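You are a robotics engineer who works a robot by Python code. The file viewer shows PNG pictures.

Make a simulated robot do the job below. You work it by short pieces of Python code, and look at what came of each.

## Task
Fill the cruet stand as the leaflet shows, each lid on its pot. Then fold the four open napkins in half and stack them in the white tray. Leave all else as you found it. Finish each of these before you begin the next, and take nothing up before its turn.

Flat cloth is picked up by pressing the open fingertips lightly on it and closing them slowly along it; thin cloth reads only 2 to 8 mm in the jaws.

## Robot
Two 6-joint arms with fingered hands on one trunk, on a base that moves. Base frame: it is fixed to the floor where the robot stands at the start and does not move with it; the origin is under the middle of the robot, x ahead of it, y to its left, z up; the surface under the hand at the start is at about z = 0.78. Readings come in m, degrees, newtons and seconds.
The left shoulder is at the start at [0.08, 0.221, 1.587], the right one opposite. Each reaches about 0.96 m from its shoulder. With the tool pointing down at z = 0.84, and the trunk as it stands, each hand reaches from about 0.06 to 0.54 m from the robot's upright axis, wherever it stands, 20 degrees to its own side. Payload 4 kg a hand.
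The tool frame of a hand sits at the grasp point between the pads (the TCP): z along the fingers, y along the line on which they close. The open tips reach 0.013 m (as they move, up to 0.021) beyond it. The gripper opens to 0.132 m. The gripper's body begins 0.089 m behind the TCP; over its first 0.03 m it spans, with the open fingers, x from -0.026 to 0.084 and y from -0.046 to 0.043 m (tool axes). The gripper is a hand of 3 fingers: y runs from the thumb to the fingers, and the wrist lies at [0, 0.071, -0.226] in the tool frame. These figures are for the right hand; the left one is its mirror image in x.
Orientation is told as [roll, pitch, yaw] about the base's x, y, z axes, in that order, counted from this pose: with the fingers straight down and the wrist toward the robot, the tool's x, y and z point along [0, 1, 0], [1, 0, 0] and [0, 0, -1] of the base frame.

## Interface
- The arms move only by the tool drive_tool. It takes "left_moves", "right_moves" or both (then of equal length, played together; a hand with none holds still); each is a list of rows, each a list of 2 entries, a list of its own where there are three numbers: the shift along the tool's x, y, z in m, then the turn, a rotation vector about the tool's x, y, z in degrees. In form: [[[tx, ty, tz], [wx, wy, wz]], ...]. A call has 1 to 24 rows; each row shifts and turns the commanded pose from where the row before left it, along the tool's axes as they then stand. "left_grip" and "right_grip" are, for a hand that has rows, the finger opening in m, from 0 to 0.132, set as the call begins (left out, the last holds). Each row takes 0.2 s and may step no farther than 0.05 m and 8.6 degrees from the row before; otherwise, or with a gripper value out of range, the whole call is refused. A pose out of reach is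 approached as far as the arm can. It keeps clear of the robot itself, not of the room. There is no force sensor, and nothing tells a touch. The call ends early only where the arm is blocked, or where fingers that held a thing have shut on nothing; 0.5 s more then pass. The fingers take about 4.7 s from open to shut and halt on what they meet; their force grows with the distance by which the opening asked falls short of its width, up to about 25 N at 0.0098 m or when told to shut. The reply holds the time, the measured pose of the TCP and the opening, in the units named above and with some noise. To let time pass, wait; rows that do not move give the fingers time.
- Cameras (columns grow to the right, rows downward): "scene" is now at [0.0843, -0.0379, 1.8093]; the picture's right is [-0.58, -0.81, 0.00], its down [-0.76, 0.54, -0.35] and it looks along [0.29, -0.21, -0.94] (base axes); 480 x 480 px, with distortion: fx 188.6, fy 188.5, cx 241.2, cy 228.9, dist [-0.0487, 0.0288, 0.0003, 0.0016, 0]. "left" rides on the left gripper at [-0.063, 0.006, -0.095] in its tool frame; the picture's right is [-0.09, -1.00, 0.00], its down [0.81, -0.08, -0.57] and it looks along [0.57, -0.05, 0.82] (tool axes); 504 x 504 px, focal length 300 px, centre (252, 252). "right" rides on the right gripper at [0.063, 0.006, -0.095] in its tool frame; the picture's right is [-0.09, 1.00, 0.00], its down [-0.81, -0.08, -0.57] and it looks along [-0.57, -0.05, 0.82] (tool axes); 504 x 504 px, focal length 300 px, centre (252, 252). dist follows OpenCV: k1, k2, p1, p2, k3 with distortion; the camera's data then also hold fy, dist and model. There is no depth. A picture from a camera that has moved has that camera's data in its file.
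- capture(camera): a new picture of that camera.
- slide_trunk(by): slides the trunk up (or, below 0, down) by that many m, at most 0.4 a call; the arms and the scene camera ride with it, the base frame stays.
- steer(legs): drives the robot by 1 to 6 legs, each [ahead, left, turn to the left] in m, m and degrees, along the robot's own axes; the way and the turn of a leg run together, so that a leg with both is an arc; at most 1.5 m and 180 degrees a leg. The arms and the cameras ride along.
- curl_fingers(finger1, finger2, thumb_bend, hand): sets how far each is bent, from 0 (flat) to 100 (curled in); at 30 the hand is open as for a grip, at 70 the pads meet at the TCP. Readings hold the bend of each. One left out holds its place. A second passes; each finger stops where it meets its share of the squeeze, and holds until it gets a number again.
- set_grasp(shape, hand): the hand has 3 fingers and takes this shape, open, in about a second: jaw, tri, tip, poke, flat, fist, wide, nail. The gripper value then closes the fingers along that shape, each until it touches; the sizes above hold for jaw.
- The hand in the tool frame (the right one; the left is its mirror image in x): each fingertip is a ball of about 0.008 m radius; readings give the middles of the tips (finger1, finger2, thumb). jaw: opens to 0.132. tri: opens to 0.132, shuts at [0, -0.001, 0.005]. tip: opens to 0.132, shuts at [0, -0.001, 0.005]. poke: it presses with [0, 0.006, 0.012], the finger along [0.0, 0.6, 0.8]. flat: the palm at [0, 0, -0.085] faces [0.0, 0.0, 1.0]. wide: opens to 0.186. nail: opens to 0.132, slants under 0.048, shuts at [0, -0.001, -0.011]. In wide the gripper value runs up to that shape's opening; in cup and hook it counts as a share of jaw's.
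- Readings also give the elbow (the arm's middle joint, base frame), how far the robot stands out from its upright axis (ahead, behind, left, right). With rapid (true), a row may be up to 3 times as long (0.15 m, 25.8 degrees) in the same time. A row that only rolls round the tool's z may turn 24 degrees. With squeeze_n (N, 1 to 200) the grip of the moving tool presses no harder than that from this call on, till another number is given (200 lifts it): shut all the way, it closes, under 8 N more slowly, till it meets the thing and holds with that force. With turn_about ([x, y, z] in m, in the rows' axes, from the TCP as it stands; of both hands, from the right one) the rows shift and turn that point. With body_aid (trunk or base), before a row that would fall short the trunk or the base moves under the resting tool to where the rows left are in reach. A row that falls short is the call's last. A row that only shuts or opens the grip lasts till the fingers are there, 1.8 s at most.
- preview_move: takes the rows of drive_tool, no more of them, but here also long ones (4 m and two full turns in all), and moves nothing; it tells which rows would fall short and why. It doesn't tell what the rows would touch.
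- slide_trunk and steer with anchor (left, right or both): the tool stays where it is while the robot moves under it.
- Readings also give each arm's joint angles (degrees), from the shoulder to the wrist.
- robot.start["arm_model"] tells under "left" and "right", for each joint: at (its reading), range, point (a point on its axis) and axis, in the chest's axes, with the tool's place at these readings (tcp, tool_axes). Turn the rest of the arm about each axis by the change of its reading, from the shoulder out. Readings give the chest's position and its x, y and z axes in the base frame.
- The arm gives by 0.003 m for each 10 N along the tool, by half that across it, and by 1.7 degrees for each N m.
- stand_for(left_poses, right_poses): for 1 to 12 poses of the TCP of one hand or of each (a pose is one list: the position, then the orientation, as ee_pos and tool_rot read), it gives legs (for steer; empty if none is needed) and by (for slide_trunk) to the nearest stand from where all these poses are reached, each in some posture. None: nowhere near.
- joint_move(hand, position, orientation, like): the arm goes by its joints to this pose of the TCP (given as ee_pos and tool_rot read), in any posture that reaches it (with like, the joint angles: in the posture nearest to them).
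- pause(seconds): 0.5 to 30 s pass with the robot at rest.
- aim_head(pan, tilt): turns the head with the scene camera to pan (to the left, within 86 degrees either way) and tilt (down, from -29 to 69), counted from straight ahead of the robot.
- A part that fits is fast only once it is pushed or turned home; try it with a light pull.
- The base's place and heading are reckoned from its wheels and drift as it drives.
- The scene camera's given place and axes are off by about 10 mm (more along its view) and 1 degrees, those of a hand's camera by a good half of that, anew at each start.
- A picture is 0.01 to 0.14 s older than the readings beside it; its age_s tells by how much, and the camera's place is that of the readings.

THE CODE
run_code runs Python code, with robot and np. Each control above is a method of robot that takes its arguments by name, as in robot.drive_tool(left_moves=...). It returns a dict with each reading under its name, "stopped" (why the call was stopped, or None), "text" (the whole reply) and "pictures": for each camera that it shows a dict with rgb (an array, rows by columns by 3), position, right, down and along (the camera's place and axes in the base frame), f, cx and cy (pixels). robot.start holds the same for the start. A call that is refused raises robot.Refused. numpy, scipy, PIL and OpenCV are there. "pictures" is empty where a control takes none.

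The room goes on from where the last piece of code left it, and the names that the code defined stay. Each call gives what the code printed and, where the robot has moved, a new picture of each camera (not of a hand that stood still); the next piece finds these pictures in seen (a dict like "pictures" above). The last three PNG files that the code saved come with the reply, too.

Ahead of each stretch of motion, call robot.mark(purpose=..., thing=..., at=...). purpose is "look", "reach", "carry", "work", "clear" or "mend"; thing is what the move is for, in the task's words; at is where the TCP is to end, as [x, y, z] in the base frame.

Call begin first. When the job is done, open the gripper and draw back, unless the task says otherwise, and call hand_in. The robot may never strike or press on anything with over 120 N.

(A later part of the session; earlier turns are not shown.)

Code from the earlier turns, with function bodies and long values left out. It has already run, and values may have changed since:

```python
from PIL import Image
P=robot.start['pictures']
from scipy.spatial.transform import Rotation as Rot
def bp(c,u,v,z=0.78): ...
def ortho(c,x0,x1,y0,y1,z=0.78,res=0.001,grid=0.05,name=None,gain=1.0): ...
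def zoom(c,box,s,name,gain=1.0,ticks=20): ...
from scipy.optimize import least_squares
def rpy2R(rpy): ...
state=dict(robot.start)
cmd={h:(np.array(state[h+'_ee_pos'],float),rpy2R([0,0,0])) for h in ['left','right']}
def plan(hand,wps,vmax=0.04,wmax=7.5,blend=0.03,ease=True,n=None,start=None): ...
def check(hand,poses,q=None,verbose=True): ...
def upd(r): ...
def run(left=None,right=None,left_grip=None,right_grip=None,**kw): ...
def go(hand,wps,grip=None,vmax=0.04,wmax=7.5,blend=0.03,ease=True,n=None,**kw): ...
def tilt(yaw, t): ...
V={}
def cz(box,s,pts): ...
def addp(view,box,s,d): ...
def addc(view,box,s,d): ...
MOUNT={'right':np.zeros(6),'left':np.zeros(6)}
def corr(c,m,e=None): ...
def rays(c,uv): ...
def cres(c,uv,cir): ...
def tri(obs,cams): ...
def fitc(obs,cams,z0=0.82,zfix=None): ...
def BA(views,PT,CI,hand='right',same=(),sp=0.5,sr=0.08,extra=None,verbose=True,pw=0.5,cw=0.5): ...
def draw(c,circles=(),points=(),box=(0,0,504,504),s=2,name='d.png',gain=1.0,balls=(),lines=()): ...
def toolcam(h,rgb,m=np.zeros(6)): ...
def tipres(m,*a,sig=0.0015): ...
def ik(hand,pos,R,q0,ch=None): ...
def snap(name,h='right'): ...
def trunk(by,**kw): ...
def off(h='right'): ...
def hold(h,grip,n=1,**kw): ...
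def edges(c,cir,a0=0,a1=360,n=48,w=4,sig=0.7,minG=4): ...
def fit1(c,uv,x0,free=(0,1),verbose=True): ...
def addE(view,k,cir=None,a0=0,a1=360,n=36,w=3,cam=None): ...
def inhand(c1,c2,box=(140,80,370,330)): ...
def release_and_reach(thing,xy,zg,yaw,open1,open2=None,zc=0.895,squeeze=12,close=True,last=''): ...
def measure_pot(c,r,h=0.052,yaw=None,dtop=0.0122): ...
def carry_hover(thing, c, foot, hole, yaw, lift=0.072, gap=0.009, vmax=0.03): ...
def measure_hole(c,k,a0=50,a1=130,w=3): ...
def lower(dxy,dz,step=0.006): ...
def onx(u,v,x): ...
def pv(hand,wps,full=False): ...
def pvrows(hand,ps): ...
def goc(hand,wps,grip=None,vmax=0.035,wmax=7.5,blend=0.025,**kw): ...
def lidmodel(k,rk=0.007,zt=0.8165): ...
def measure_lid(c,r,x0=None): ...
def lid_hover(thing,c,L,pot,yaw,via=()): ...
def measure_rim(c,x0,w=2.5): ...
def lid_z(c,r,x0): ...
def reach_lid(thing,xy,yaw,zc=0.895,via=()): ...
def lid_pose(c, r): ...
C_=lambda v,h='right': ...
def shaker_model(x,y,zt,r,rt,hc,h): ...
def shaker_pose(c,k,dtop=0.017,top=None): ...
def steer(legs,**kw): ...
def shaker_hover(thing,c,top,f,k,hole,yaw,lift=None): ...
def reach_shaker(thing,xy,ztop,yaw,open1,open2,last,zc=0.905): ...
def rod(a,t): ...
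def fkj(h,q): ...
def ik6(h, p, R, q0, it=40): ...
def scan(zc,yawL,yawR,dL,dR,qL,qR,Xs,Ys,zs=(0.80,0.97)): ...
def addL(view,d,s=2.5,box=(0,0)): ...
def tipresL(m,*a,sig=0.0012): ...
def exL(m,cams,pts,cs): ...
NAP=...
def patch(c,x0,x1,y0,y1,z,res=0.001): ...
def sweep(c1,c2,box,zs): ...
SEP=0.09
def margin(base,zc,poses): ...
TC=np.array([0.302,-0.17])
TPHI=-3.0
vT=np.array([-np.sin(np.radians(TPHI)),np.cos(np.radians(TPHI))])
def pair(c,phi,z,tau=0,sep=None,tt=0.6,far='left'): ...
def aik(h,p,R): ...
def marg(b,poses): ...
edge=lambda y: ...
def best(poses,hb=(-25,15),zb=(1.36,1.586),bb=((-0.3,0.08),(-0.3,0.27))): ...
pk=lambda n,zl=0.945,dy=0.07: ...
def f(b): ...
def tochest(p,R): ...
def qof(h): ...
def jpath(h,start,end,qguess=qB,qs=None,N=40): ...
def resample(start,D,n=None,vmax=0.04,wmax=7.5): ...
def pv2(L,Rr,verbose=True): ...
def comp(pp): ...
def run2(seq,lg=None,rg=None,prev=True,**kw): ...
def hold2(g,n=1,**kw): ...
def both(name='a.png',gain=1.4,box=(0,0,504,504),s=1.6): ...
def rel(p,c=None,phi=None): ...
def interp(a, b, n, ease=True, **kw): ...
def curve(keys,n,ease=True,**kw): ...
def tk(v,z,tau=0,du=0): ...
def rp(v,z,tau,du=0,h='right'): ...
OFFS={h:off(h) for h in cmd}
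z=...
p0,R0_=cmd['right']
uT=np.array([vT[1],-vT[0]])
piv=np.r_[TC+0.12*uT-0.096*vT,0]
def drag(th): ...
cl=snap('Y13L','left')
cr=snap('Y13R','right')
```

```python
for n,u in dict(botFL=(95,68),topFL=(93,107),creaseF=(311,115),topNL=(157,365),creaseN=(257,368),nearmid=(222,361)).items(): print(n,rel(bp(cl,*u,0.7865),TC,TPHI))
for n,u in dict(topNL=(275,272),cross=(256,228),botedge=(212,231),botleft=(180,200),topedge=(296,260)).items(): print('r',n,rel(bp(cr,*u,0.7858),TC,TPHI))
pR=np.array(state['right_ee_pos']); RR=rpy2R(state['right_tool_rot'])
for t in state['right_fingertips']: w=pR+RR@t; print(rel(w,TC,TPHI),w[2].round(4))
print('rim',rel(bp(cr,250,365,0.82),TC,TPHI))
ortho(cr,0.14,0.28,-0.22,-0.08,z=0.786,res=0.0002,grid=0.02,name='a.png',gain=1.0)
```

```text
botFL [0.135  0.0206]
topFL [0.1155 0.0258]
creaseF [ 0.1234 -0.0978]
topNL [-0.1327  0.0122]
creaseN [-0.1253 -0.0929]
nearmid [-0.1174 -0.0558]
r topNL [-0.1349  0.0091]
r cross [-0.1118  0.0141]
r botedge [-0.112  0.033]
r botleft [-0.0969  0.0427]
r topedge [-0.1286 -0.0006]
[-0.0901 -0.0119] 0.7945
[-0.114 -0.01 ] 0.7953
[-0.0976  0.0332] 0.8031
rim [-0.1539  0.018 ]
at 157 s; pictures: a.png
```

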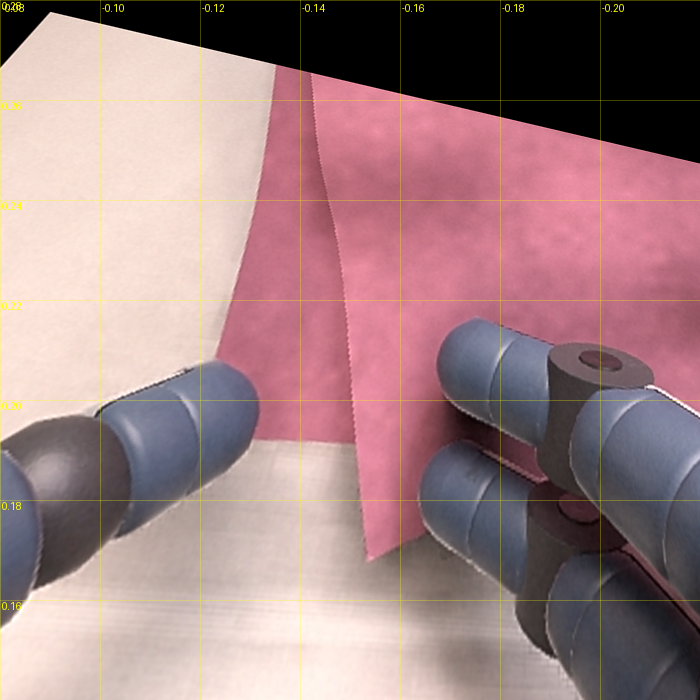

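```python
f2=np.array([-0.012,0.0228,0.005])
def tippose(u,v,z,yaw=-93,tau=10,roll=10):
    R=Rot.from_rotvec(np.r_[vT,0]*np.radians(-roll)).as_matrix()@Rot.from_rotvec(np.r_[uT,0]*np.radians(tau)).as_matrix()@rpy2R([0,0,yaw])
    return (np.r_[TC+u*uT+v*vT,z]-R@f2-np.array([0.0012,0.0004,-0.0003]),R)
t_=tippose(-0.1225,0.001,0.793); print([(t_[0]+t_[1]@np.array(x)).round(4) for x in state['right_fingertips']])
p,R=cmd['right']
ps=plan('right',[(p+[0,0,0.008],R),tippose(-0.1225,0.0005,0.803),tippose(-0.1225,0.0005,0.7922)],vmax=0.008,wmax=5,blend=0.003)
dr=[tippose(-0.1225+0.006*s,0.0005+0.018*s,0.7922) for s in (0.3,0.7,1.0)]
check('right',ps+dr); assert pvrows('right',ps+dr)
run(right=ps); cr=snap('Y14R','right')
run(right=dr)
cl=snap('Y15L','left'); cr=snap('Y15R','right'); both('b.png',gain=1.0)
```

```text
[array([ 0.2021, -0.1634,  0.797 ]), array([ 0.1784, -0.1621,  0.7935]), array([ 0.1921, -0.1186,  0.8042])]
right n 9 err 0.0 jump 4 min [-48. -21.   0.  87.  48. -44. 100.] max [-37. -18.   0.  91.  51. -32. 105.] end [-48. -18.   0.  87.  48. -32. 103.]
right t 158.1 pos [ 0.1915 -0.1422  0.8047] rot [10.1, 10.1, -91.3] w 0.0289 dev mm [1.6 0.3 1.4] deg [ 0.3  0.  -0. ] q [-46.6, -20.7, 0.0, 89.1, 50.0, -32.4, 100.5]
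right t 159.3 pos [ 0.1986 -0.1239  0.8048] rot [10.0, 10.1, -91.3] w 0.0296 dev mm [1.8 0.9 1.5] deg [ 0.3  0.1 -0. ] q [-48.5, -18.1, 0.0, 87.4, 47.9, -31.6, 103.8]
at 159 s; pictures: scene, right, b.png
```

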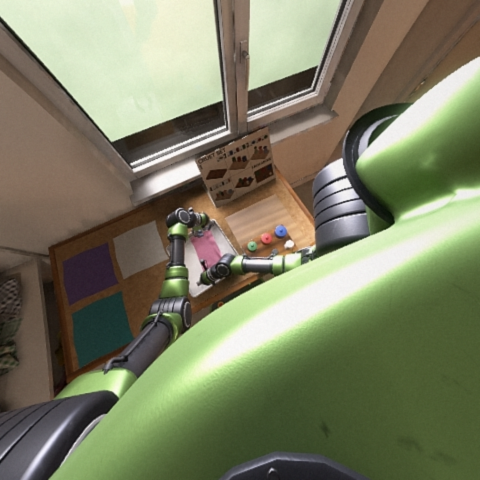

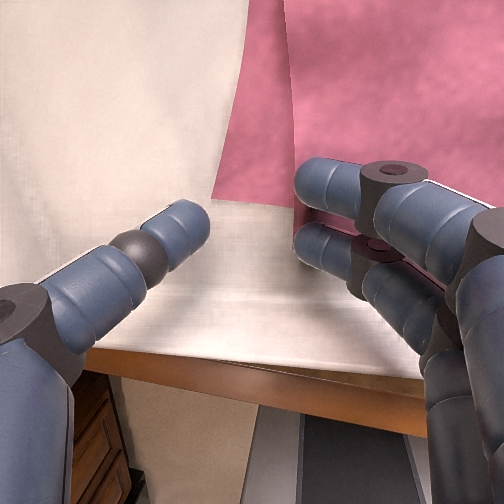

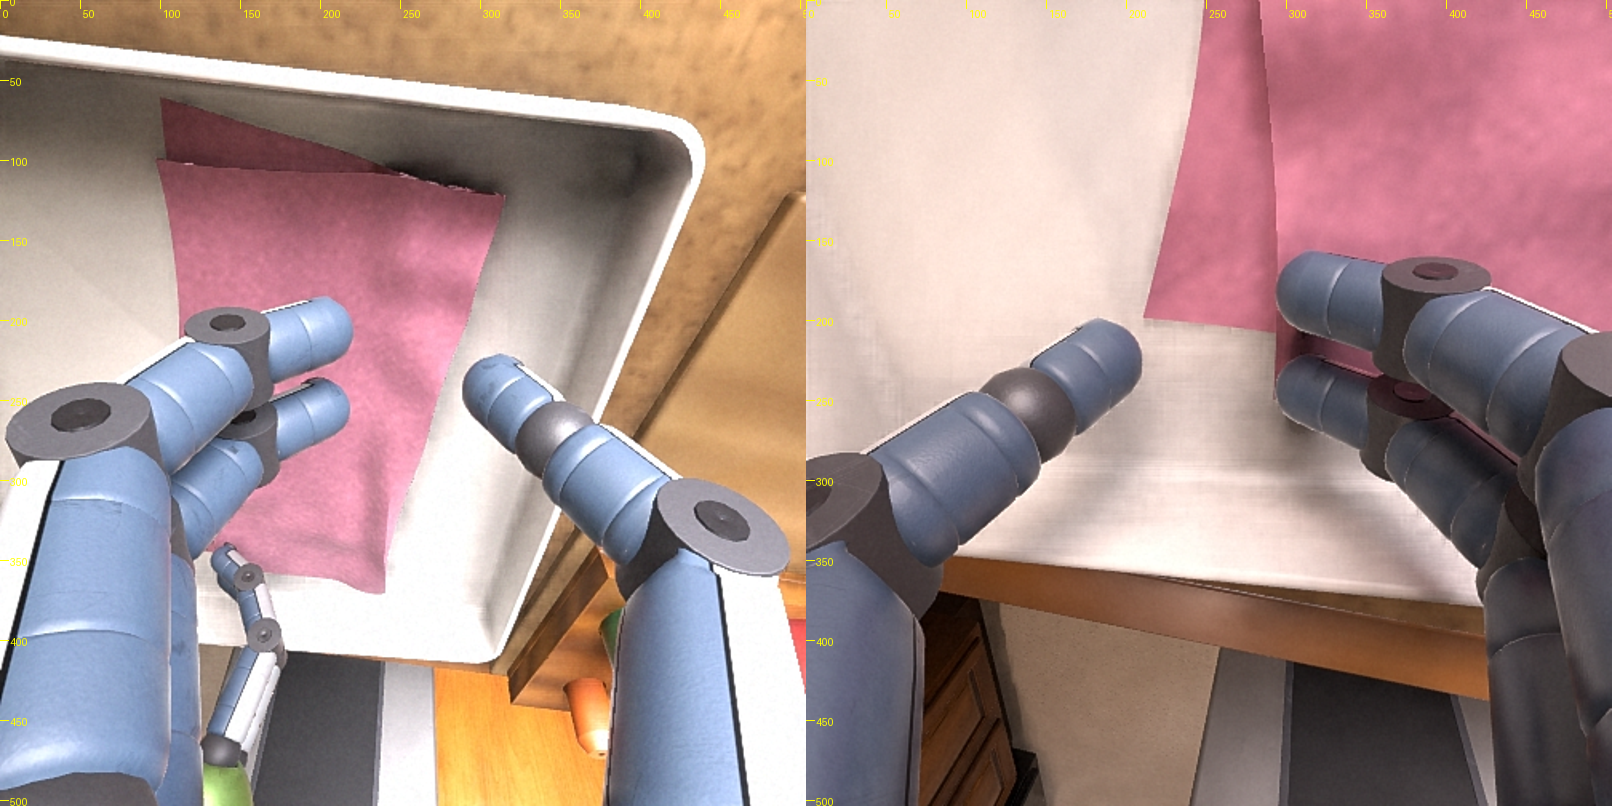

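```python
for n,u in dict(botFL=(100,61),topFL=(98,99),creaseF=(315,121),creaseN=(240,371)).items(): print(n,rel(bp(cl,*u,0.7865),TC,TPHI))
for n,u in dict(topNL=(294,250),cross=(294,207),botNL=(211.5,198.5),botleft=(249,0),topleft=(283,0)).items(): print('r',n,rel(bp(cr,*u,0.7858),TC,TPHI))
a=ortho(cl,0.13,0.48,-0.33,-0.06,z=0.7865,res=0.0005,grid=0.05,name='a.png',gain=1.0)
b=ortho(cr,0.13,0.48,-0.33,-0.06,z=0.7865,res=0.0005,grid=0.05,name='a.png',gain=1.0)
Image.fromarray(np.hstack([np.array(a),np.array(b)])).save('a.png')
```

```text
botFL [0.1385 0.0173]
topFL [0.12   0.0221]
creaseF [ 0.1205 -0.1008]
creaseN [-0.1329 -0.0755]
r topNL [-0.1231  0.029 ]
r cross [-0.1051  0.0291]
r botNL [-0.1017  0.0615]
r botleft [-0.0414  0.0426]
r topleft [-0.0424  0.0325]
at 159 s; pictures: a.png
```

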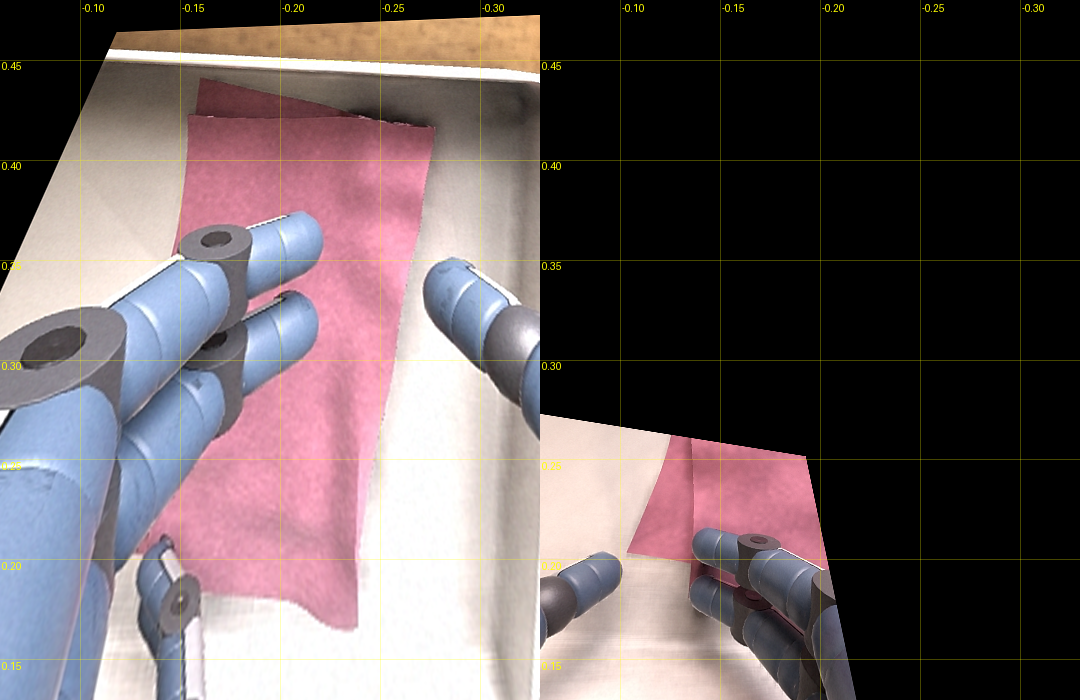

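```python
th_=np.array([0,-0.0215,0.004]); f2=np.array([-0.012,0.0205,0.005]); f1=np.array([0.012,0.0205,0.005])
def twotip(uv_f2,yaw,z,roll=9,f2=f2,th_=th_):
    def mk(t): return rpy2R([0,0,yaw])@Rot.from_rotvec([0,np.radians(roll),0]).as_matrix()@Rot.from_rotvec([np.radians(t),0,0]).as_matrix()
    t=least_squares(lambda t:[(mk(t[0])@(th_-f2))[2]*1000+0.2],[0.]).x[0]; R=mk(t)
    return (np.r_[TC+uv_f2[0]*uT+uv_f2[1]*vT,z]-R@f2-np.array([0.0014,0.0005,-0.0002]),R)
T1=twotip((-0.1165,0.0185),-125,0.7922)
for n,x in (('f1',f1),('f2',f2),('th',th_)): w=T1[0]+T1[1]@x; print(n,rel(w,TC,TPHI),w[2].round(4))
T0=(T1[0]+[0,0,0.006],T1[1]); p,R=cmd['right']
ps=plan('right',[(p+[0,0,0.006],R),T0,T1],vmax=0.006,wmax=7,blend=0.002); check('right',ps); print(pvrows('right',ps))
```

```text
f1 [-0.0978  0.0054] 0.7962
f2 [-0.1179  0.0179] 0.7924
th [-0.0853  0.0471] 0.7922
right n 8 err 32.8 jump 19 min [-57. -18.   0.  85.  -3. -37. 104.] max [-48. -12.   0.  89.  48. -28. 172.] end [-52. -12.   0.  85.  -1. -37. 172.]
right hand would fall short: row 6, 7 (row 6: joint 6 at its end (1 is at the shoulder); short by 0.002 m and 7.0 degrees; another posture of the arm reaches the last pose; with body_aid the robot looks for a place from which the rows are in reach)
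right fingertips at the last pose, as now bent (base frame): [[0.205, -0.16, 0.796], [0.186, -0.147, 0.793], [0.221, -0.117, 0.792]]
False
at 159 s; pictures: scene
```

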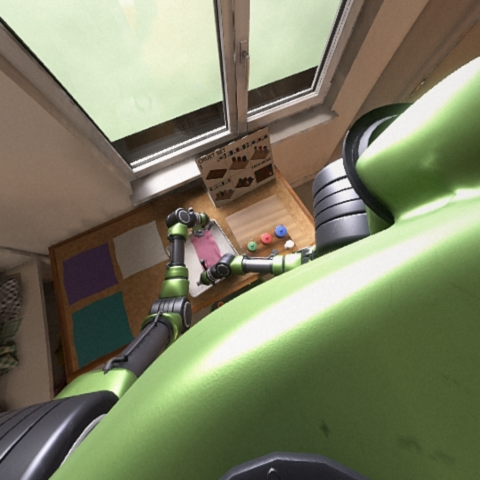

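```python
f2=np.array([-0.012,0.0228,0.005]); f1=np.array([0.012,0.0228,0.005]); th_=np.array([0,-0.0228,0.004])
T1=twotip((-0.1145,0.0125),-115,0.7920,f2=f2,th_=th_)
for n,x in (('f1',f1),('f2',f2),('th',th_)): w=T1[0]+T1[1]@x; print(n,rel(w,TC,TPHI),w[2].round(4))
T0=(T1[0]+[0,0,0.006],T1[1]); p,R=cmd['right']
ps=plan('right',[(p+[0,0,0.006],R),T0,T1],vmax=0.006,wmax=7,blend=0.002); q,e=check('right',ps); assert pvrows('right',ps)
run(right=ps)
cl=snap('Y16L','left'); cr=snap('Y16R','right'); both('b.png',gain=1.0)
```

```text
f1 [-0.0939  0.003 ] 0.796
f2 [-0.1159  0.0119] 0.7922
th [-0.0875  0.0496] 0.792
right n 7 err 0.4 jump 18 min [-57. -18.   0.  85.  -4. -36. 104.] max [-48. -12.   0.  89.  48. -30. 172.] end [-57. -12.   0.  85.  -4. -36. 172.]
right t 161.1 pos [ 0.2091 -0.1342  0.8007] rot [8.7, -3.5, -115.5] w 0.0293 dev mm [2.2 1.7 3.2] deg [0.5 0.1 0.1] q [-57.3, -12.5, 0.0, 85.9, -4.2, -36.2, 172.1]
at 161 s; pictures: scene, right, b.png
```

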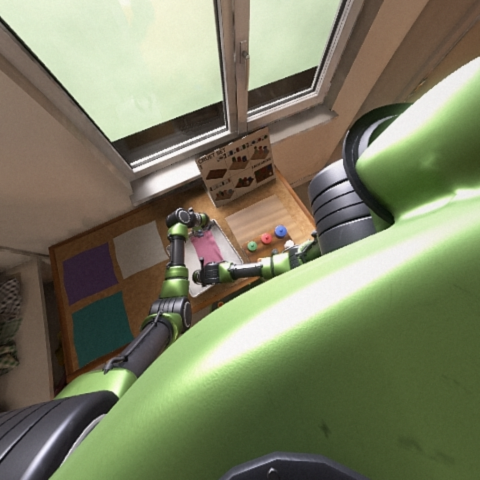

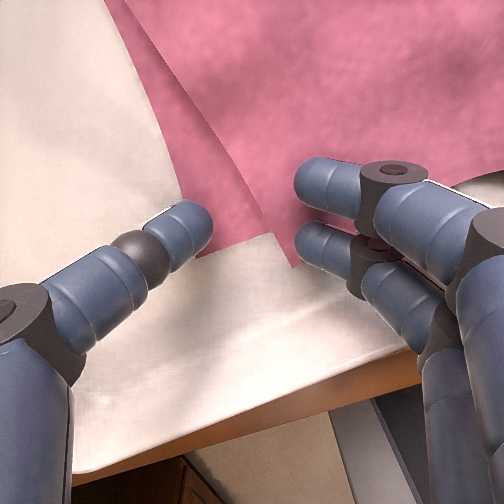

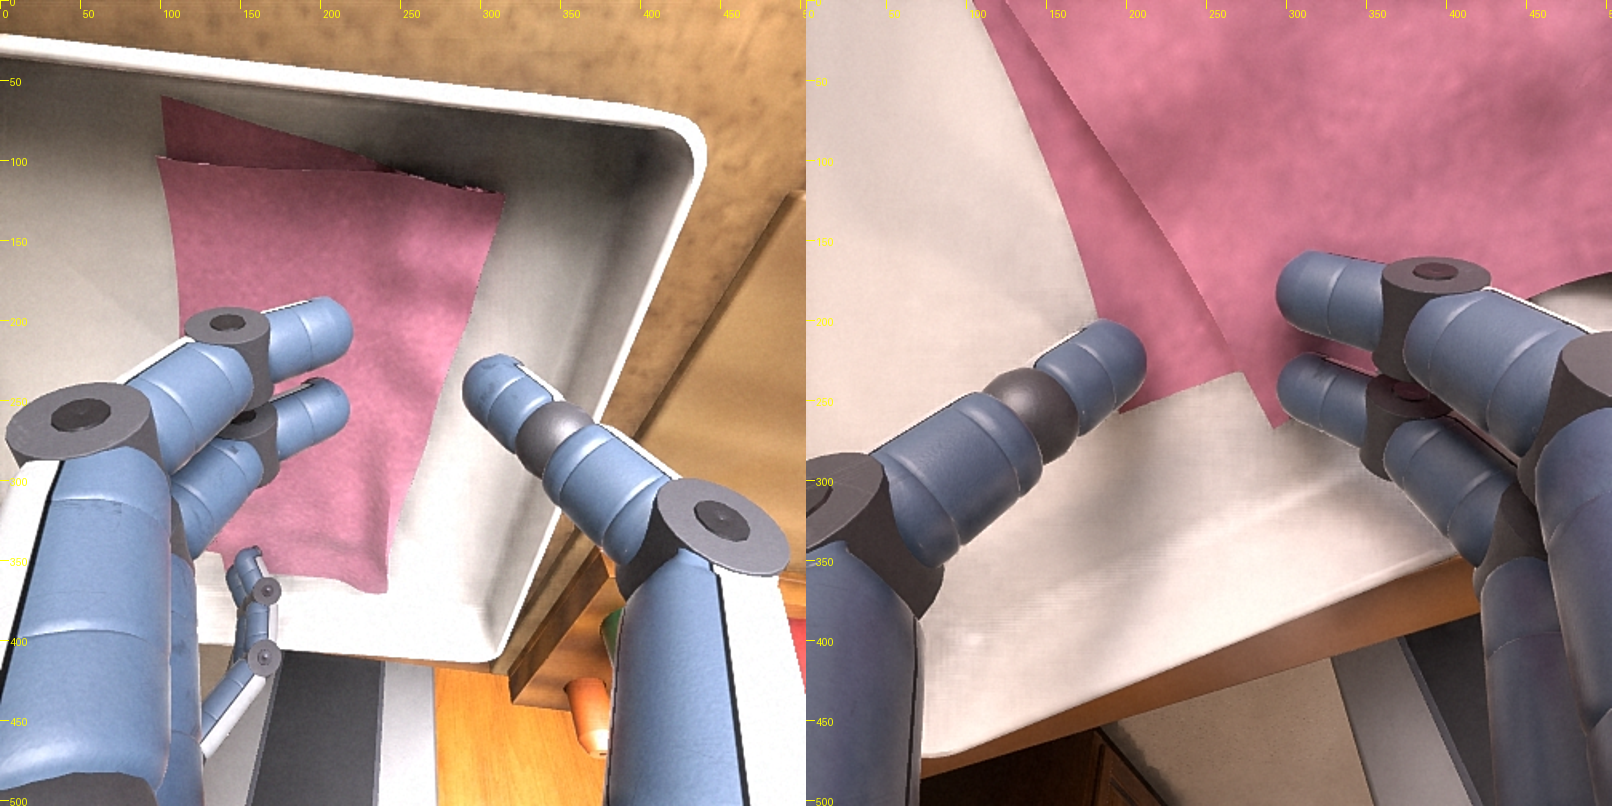

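```python
p,R=cmd['right']
run(right=[(p+[0,0,0.001],R)]*6,right_grip=0.012)
print(state['right_fingertips'])
cl=snap('Y17L','left'); cr=snap('Y17R','right'); both('b.png',gain=1.0)
```

```text
right t 162.9 pos [ 0.209  -0.1356  0.7994] rot [8.6, -3.8, -115.4] w 0.0066 dev mm [2.1 0.3 0.9] deg [0.2 0.4 0.2] q [-57.2, -12.5, 0.0, 85.7, -3.9, -36.2, 171.8]
[[0.0123, 0.0089, 0.0044], [-0.0127, 0.0066, 0.0043], [0.0002, -0.01, 0.0024]]
at 163 s; pictures: scene, right, b.png
```

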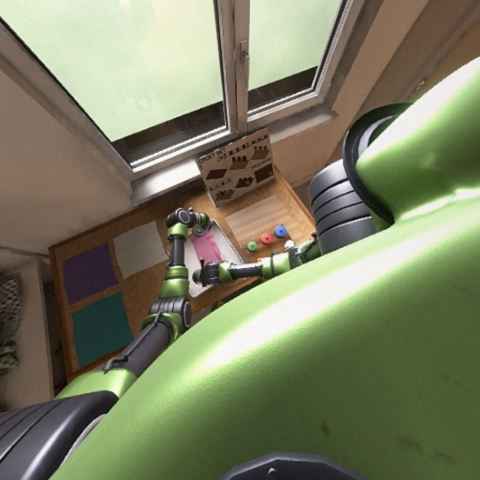

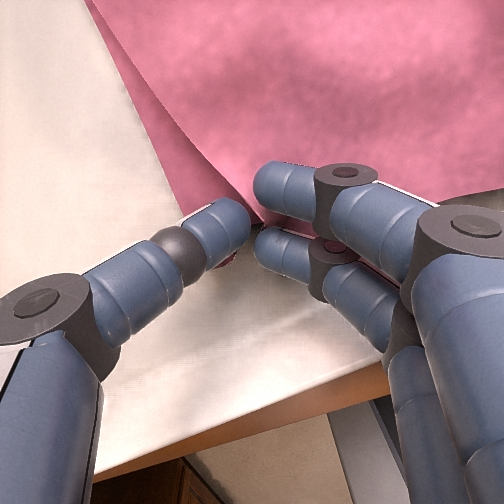

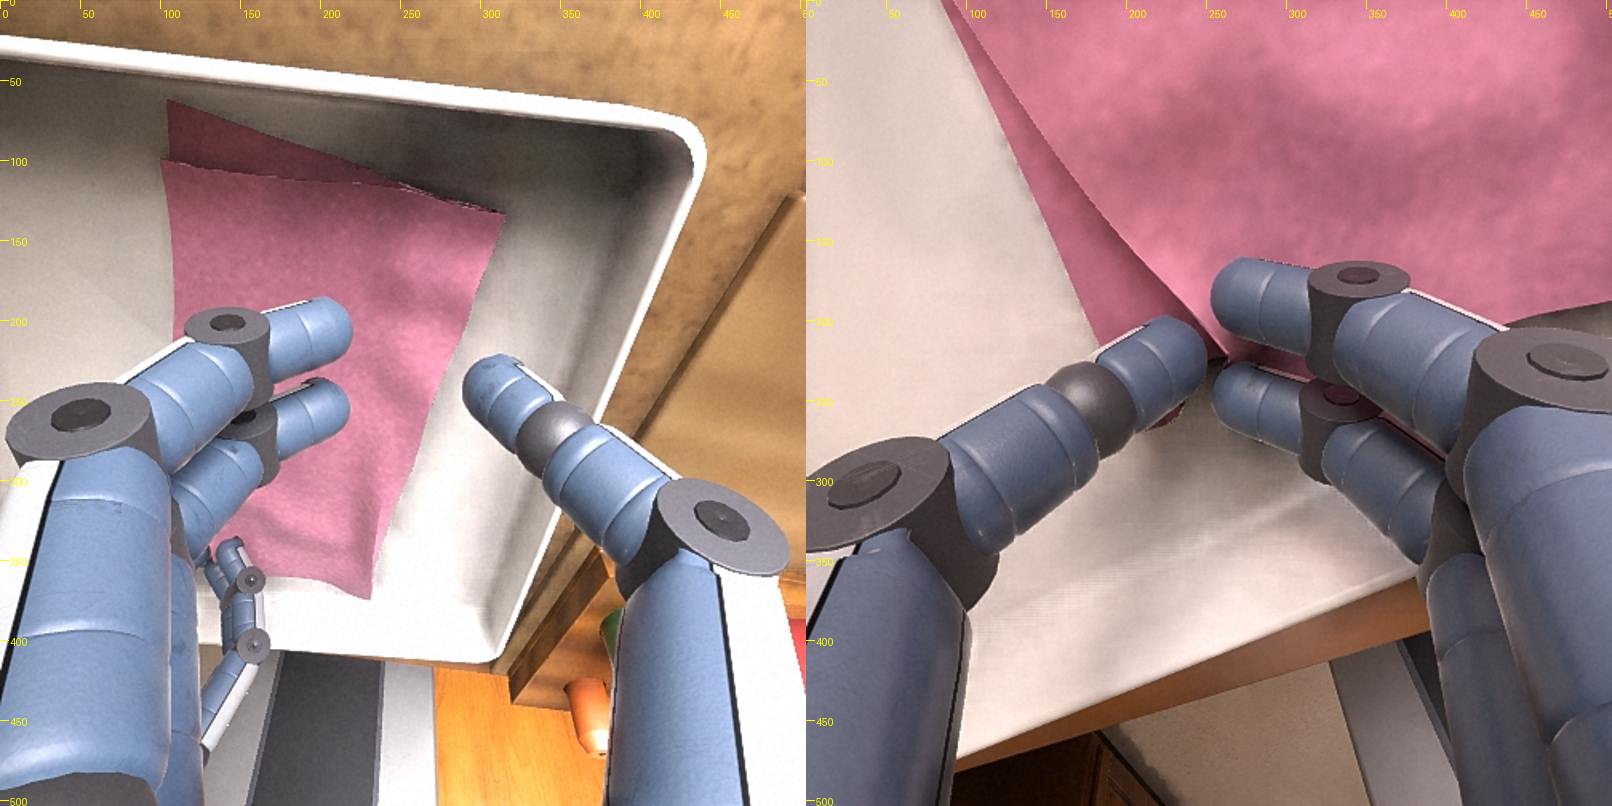

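```python
p,R=cmd['right']
run(right=[(p+[0,0,0.004],R),(p+[0,0,0.009],R)])
ps=plan('right',[(p+[0,0,0.02],R),rp(0.0,0.86,0,0)],vmax=0.015,wmax=6); assert pvrows('right',ps)
run(right=ps,right_grip=0.03)
cl=snap('Y18L','left'); cr=snap('Y18R','right'); both('b.png',gain=1.0)
a=ortho(cl,0.13,0.48,-0.33,-0.06,z=0.7865,res=0.0005,grid=0.05,name='a.png',gain=1.0)
b=ortho(cr,0.13,0.48,-0.33,-0.06,z=0.7865,res=0.0005,grid=0.05,name='a.png',gain=1.0)
Image.fromarray(np.hstack([np.array(a),np.array(b)])).save('a.png')
```

```text
right t 164.0 pos [ 0.2083 -0.1359  0.8074] rot [9.0, -3.9, -115.5] w 0.0101 dev mm [ 1.4 -0.  -0.1] deg [-0.   0.   0.1] q [-57.6, -13.1, 0.0, 87.6, -4.8, -37.6, 172.5]
right t 165.7 pos [ 0.2121 -0.1648  0.8594] rot [0.1, -0.5, -93.1] w 0.0285 dev mm [ 1.3  0.9 -0.2] deg [ 0.1 -0.1 -0.1] q [-39.7, -17.1, 0.0, 99.8, 33.1, -58.0, 121.2]
at 166 s; pictures: scene, right, b.png, a.png
```

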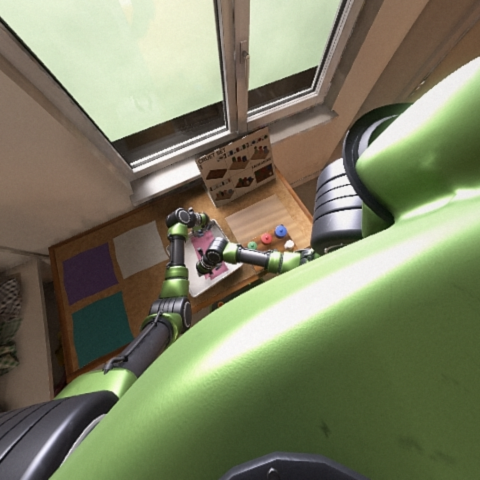

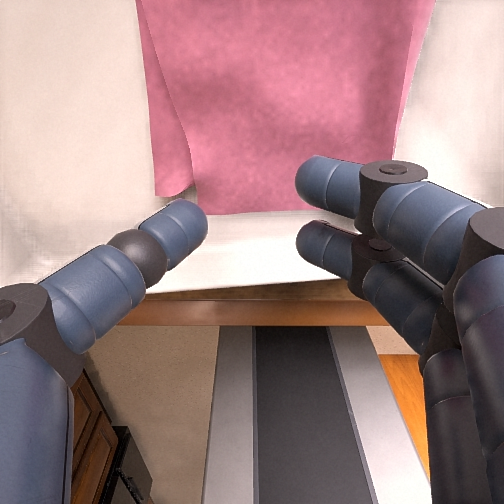

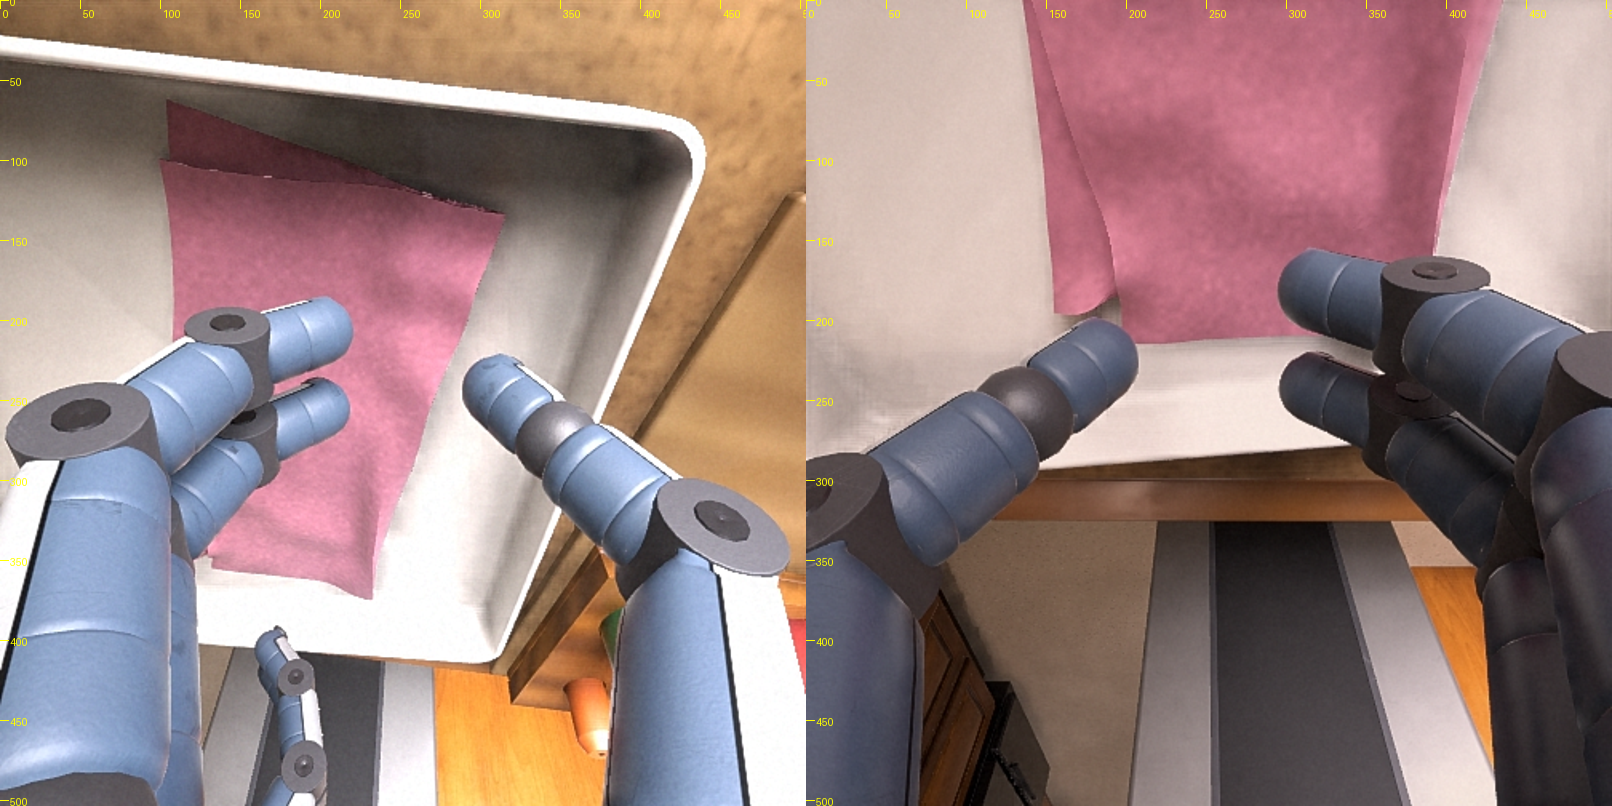

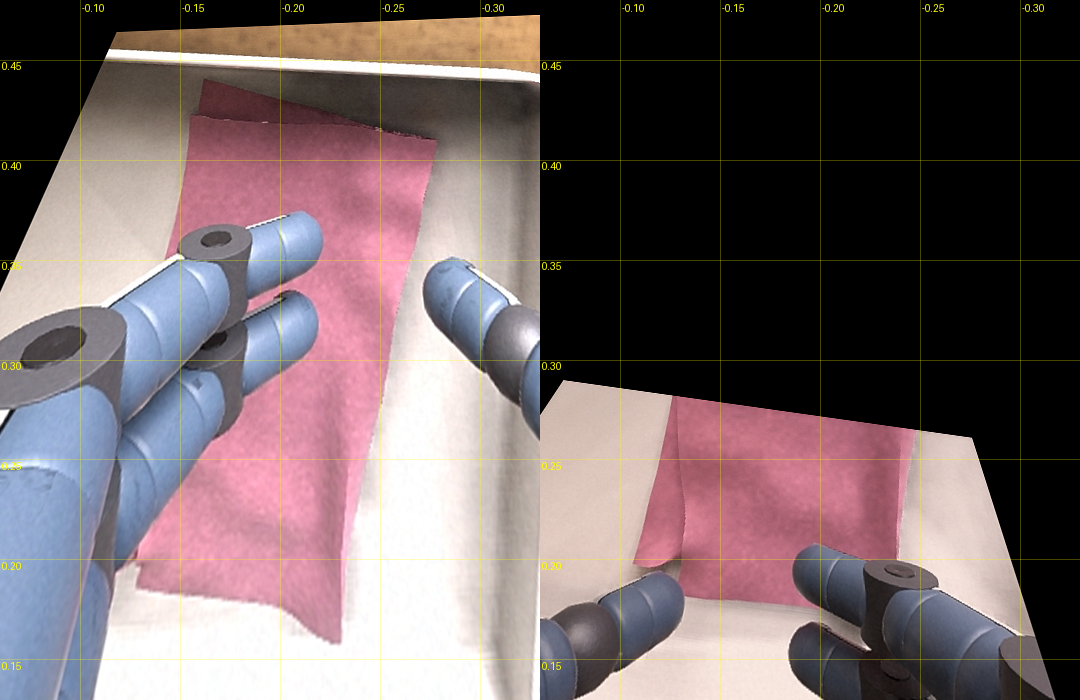

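```python
def vline(obs):
    A=[];b=[]
    for c,u,v in obs:
        d=rays(c,[(u,v)])[0]; n=np.array([-d[1],d[0]]); n/=np.linalg.norm(n); A.append(n); b.append(n@(c['position'][:2]-c['base']))
    return np.linalg.lstsq(np.array(A),np.array(b),rcond=None)[0]
def wb(v,base): c=corr(V[v],MOUNT['right']); c['base']=np.array(base); return c
b1=(-0.1681,-0.002); b2=(-0.0725,-0.1785)
print('left front edge',vline([(wb('Y18R',b2),247,480),(wb('Y6R',b2),257,480),(wb('Y0R',b1),367,480),(wb('Y9R',b2),140,480)]),vline([(wb('Y18R',b2),205,480),(wb('Y6R',b2),258,480),(wb('Y0R',b1),368,480),(wb('Y9R',b2),139,480)]))
print('right front edge',vline([(wb('Y18R',b2),421,450),(wb('Y9R',b2),358,450),(wb('Y11R',b2),349,450)]))
for n,st in (('white',(0.10,-0.04)),('white',(0.07,-0.04)),('purple',(0.13,0.2)),('purple',(0.10,0.22)),('teal',(-0.08,0.24)),('teal',(-0.06,0.22))):
    print(n,st,[(zc,(round(m_[0]),)+m_[1:]) for zc in (1.536,1.5,1.47) for m_ in [marg([*st,0,zc],[pair(NAP[n].mean(0),-10.8,0.793),pair(NAP[n].mean(0)-[0.05,0.05],-8,0.955)])]])
```

```text
left front edge [-0.0646  0.1108] [-0.0699  0.1243]
right front edge [-0.0345 -0.1181]
white (0.1, -0.04) [(1.536, (8, 0, 'left', 'bend')), (1.5, (15, 0, 'right', 'az')), (1.47, (13, 1, 'left', 'wrist'))]
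white (0.07, -0.04) [(1.536, (-17, 0, 'left', 'reach')), (1.5, (11, 0, 'left', 'bend')), (1.47, (13, 1, 'left', 'wrist'))]
purple (0.13, 0.2) [(1.536, (-2, 0, 'left', 'bend')), (1.5, (14, 0, 'right', 'az')), (1.47, (10, 1, 'left', 'wrist'))]
purple (0.1, 0.22) [(1.536, (-20, 0, 'left', 'reach')), (1.5, (2, 0, 'left', 'bend')), (1.47, (13, 1, 'left', 'wrist'))]
teal (-0.08, 0.24) [(1.536, (3, 1, 'right', 'az')), (1.5, (3, 1, 'right', 'az')), (1.47, (3, 1, 'right', 'az'))]
teal (-0.06, 0.22) [(1.536, (-2, 1, 'right', 'az')), (1.5, (-2, 1, 'right', 'az')), (1.47, (-2, 1, 'right', 'az'))]
at 166 s; pictures: none, as the robot has not moved
```

```python
sc=robot.capture(camera='scene')['pictures']['scene']; V['SC5']=dict(sc)
a=zoom(V['SC3'],(60,240,200,380),6,'a.png',gain=1.8); b=zoom(sc,(40,290,180,430),6,'a.png',gain=1.8)
Image.fromarray(np.hstack([np.array(a),np.array(b)])).save('a.png')
a=zoom(P['scene'],(90,290,210,400),6,'b.png',gain=1.8)
zoom(corr(V['Y5R'],MOUNT['right']),(0,90,160,260),5,'d.png',gain=1.8)
```

```text
at 166 s; pictures: a.png, b.png, d.png
```

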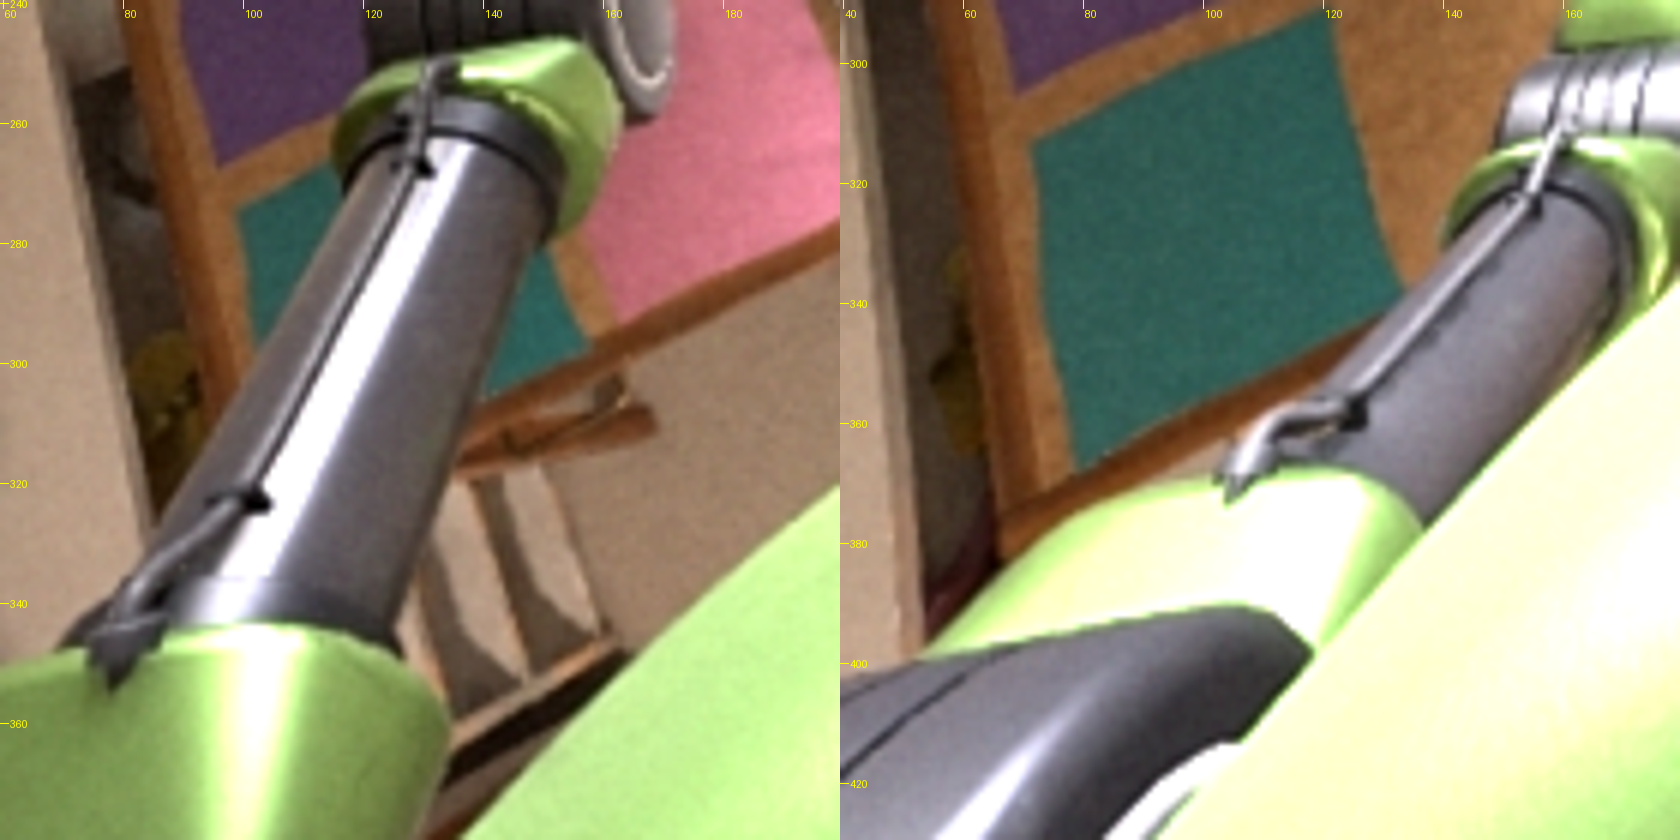

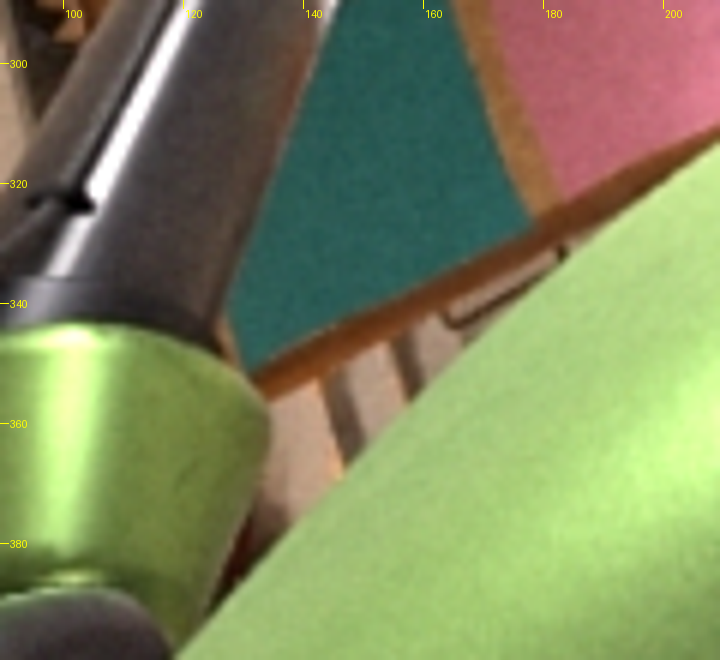

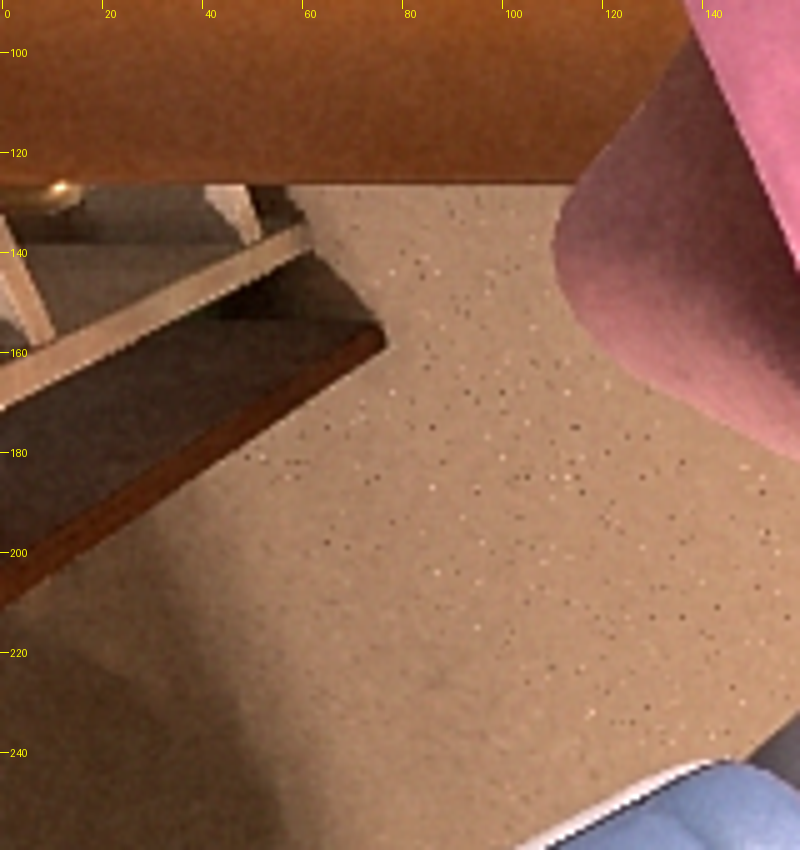

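```python
r=robot.capture(camera='scene'); upd(r); sc=r['pictures']['scene']
print(r['text'])
Image.fromarray(sc['rgb']).resize((960,960),Image.BICUBIC).save('sc.png')
print([k for k in V.keys()][-30:], MOUNT.keys())
```

```text
taken
['Y4L', 'Y4R', 'Y5L', 'Y5R', 'Y6L', 'Y6R', 'Y7L', 'Y7R', 'Y8L', 'Y8R', 'Y9L', 'Y9R', 'Y10L', 'Y10R', 'Y11L', 'Y11R', 'Y12L', 'Y12R', 'Y13L', 'Y13R', 'Y14R', 'Y15L', 'Y15R', 'Y16L', 'Y16R', 'Y17L', 'Y17R', 'Y18L', 'Y18R', 'SC5'] dict_keys(['right', 'left'])
at 166 s; pictures: sc.png
```

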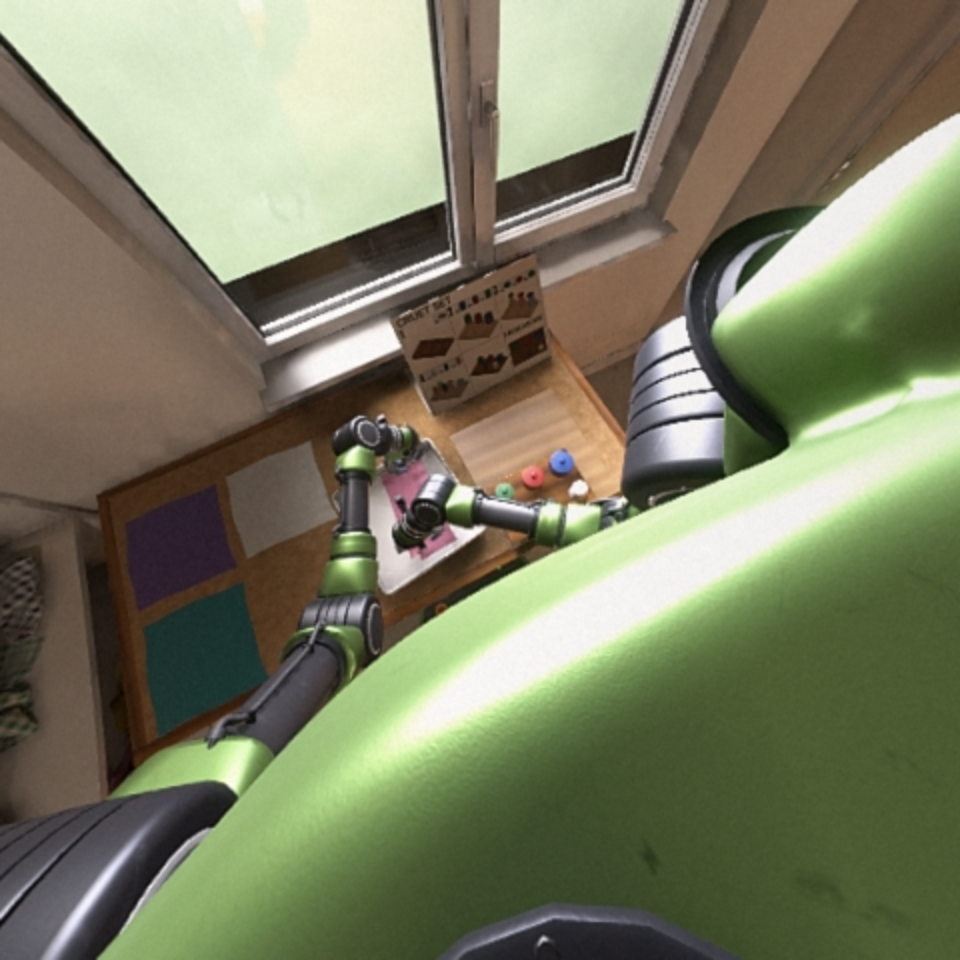

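```python
print(SEP, OFFS)
cl=snap('Z0L','left'); cr=snap('Z0R','right'); both('b.png',1.3)
ortho(corr(sc,MOUNT.get('scene')) if 'scene' in MOUNT else sc,0.0,0.85,-0.4,0.75,0.782,0.00125,0.1,'o.png',1.5)
print({k:state[k] for k in state if k not in('pictures','arm_model','text')})
```

```text
0.09 {'left': array([-0.0018,  0.002 ,  0.0014]), 'right': array([0.0013, 0.0004, 0.0004])}
{'stopped': None, 't': 165.7, 'left_ee_pos': [0.3893, -0.2442, 0.8745], 'left_tool_rot': [0.1, -0.9, 87.0], 'left_gripper_width': 0.0285, 'left_shape': 'jaw', 'left_bend': [62.0, 62.0, 61.0], 'left_fingertips': [[-0.0121, 0.0218, 0.0042], [0.0121, 0.021, 0.0054], [0.0001, -0.0229, 0.004]], 'left_joint angles': [-29.6, 10.8, 0.0, 73.3, 37.3, -68.9, 107.3], 'left_elbow': [0.099, -0.011, 1.175], 'right_ee_pos': [0.2121, -0.1648, 0.8594], 'right_tool_rot': [0.1, -0.5, -93.1], 'right_gripper_width': 0.0285, 'right_shape': 'jaw', 'right_bend': [61.0, 61.0, 61.0], 'right_fingertips': [[0.0117, 0.0231, 0.0061], [-0.0119, 0.0228, 0.0053], [0.0, -0.0249, 0.0034]], 'right_joint angles': [-39.7, -17.1, 0.0, 99.8, 33.1, -58.0, 121.2], 'right_elbow': [-0.05, -0.448, 1.167], 'trunk travel left (down, up)': [-0.789, 0.051], 'robot x, y, heading': [-0.0756, -0.1785, 0.3], 'stands out': [0.55, 0.29, 0.32, 0.34], 'chest position': [-0.0719, -0.1802, 1.5365], 'chest axes': [[1.0, 0.003, -0.0015], [-0.003, 1.0, 0.0004], [0.0015, -0.0004, 1.0]], 'head pan, tilt': [-35.5, 69.1], "right joints allow a turn about the tool's z of": [30.0, -60.0], 'taken': '', 'right hand out of reach, approached as far as the arm can': "row 11 (row 11: the arm would meet the robot's body; short by 0.023 m and 1.0 degrees)", 'stopped in row 11 (right hand)': 'the held thing left the tool; the commanded pose is now the measured one', "left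 joints allow a turn about the tool's z of": [300.0, -50.0]}
at 166 s; pictures: b.png, o.png
```

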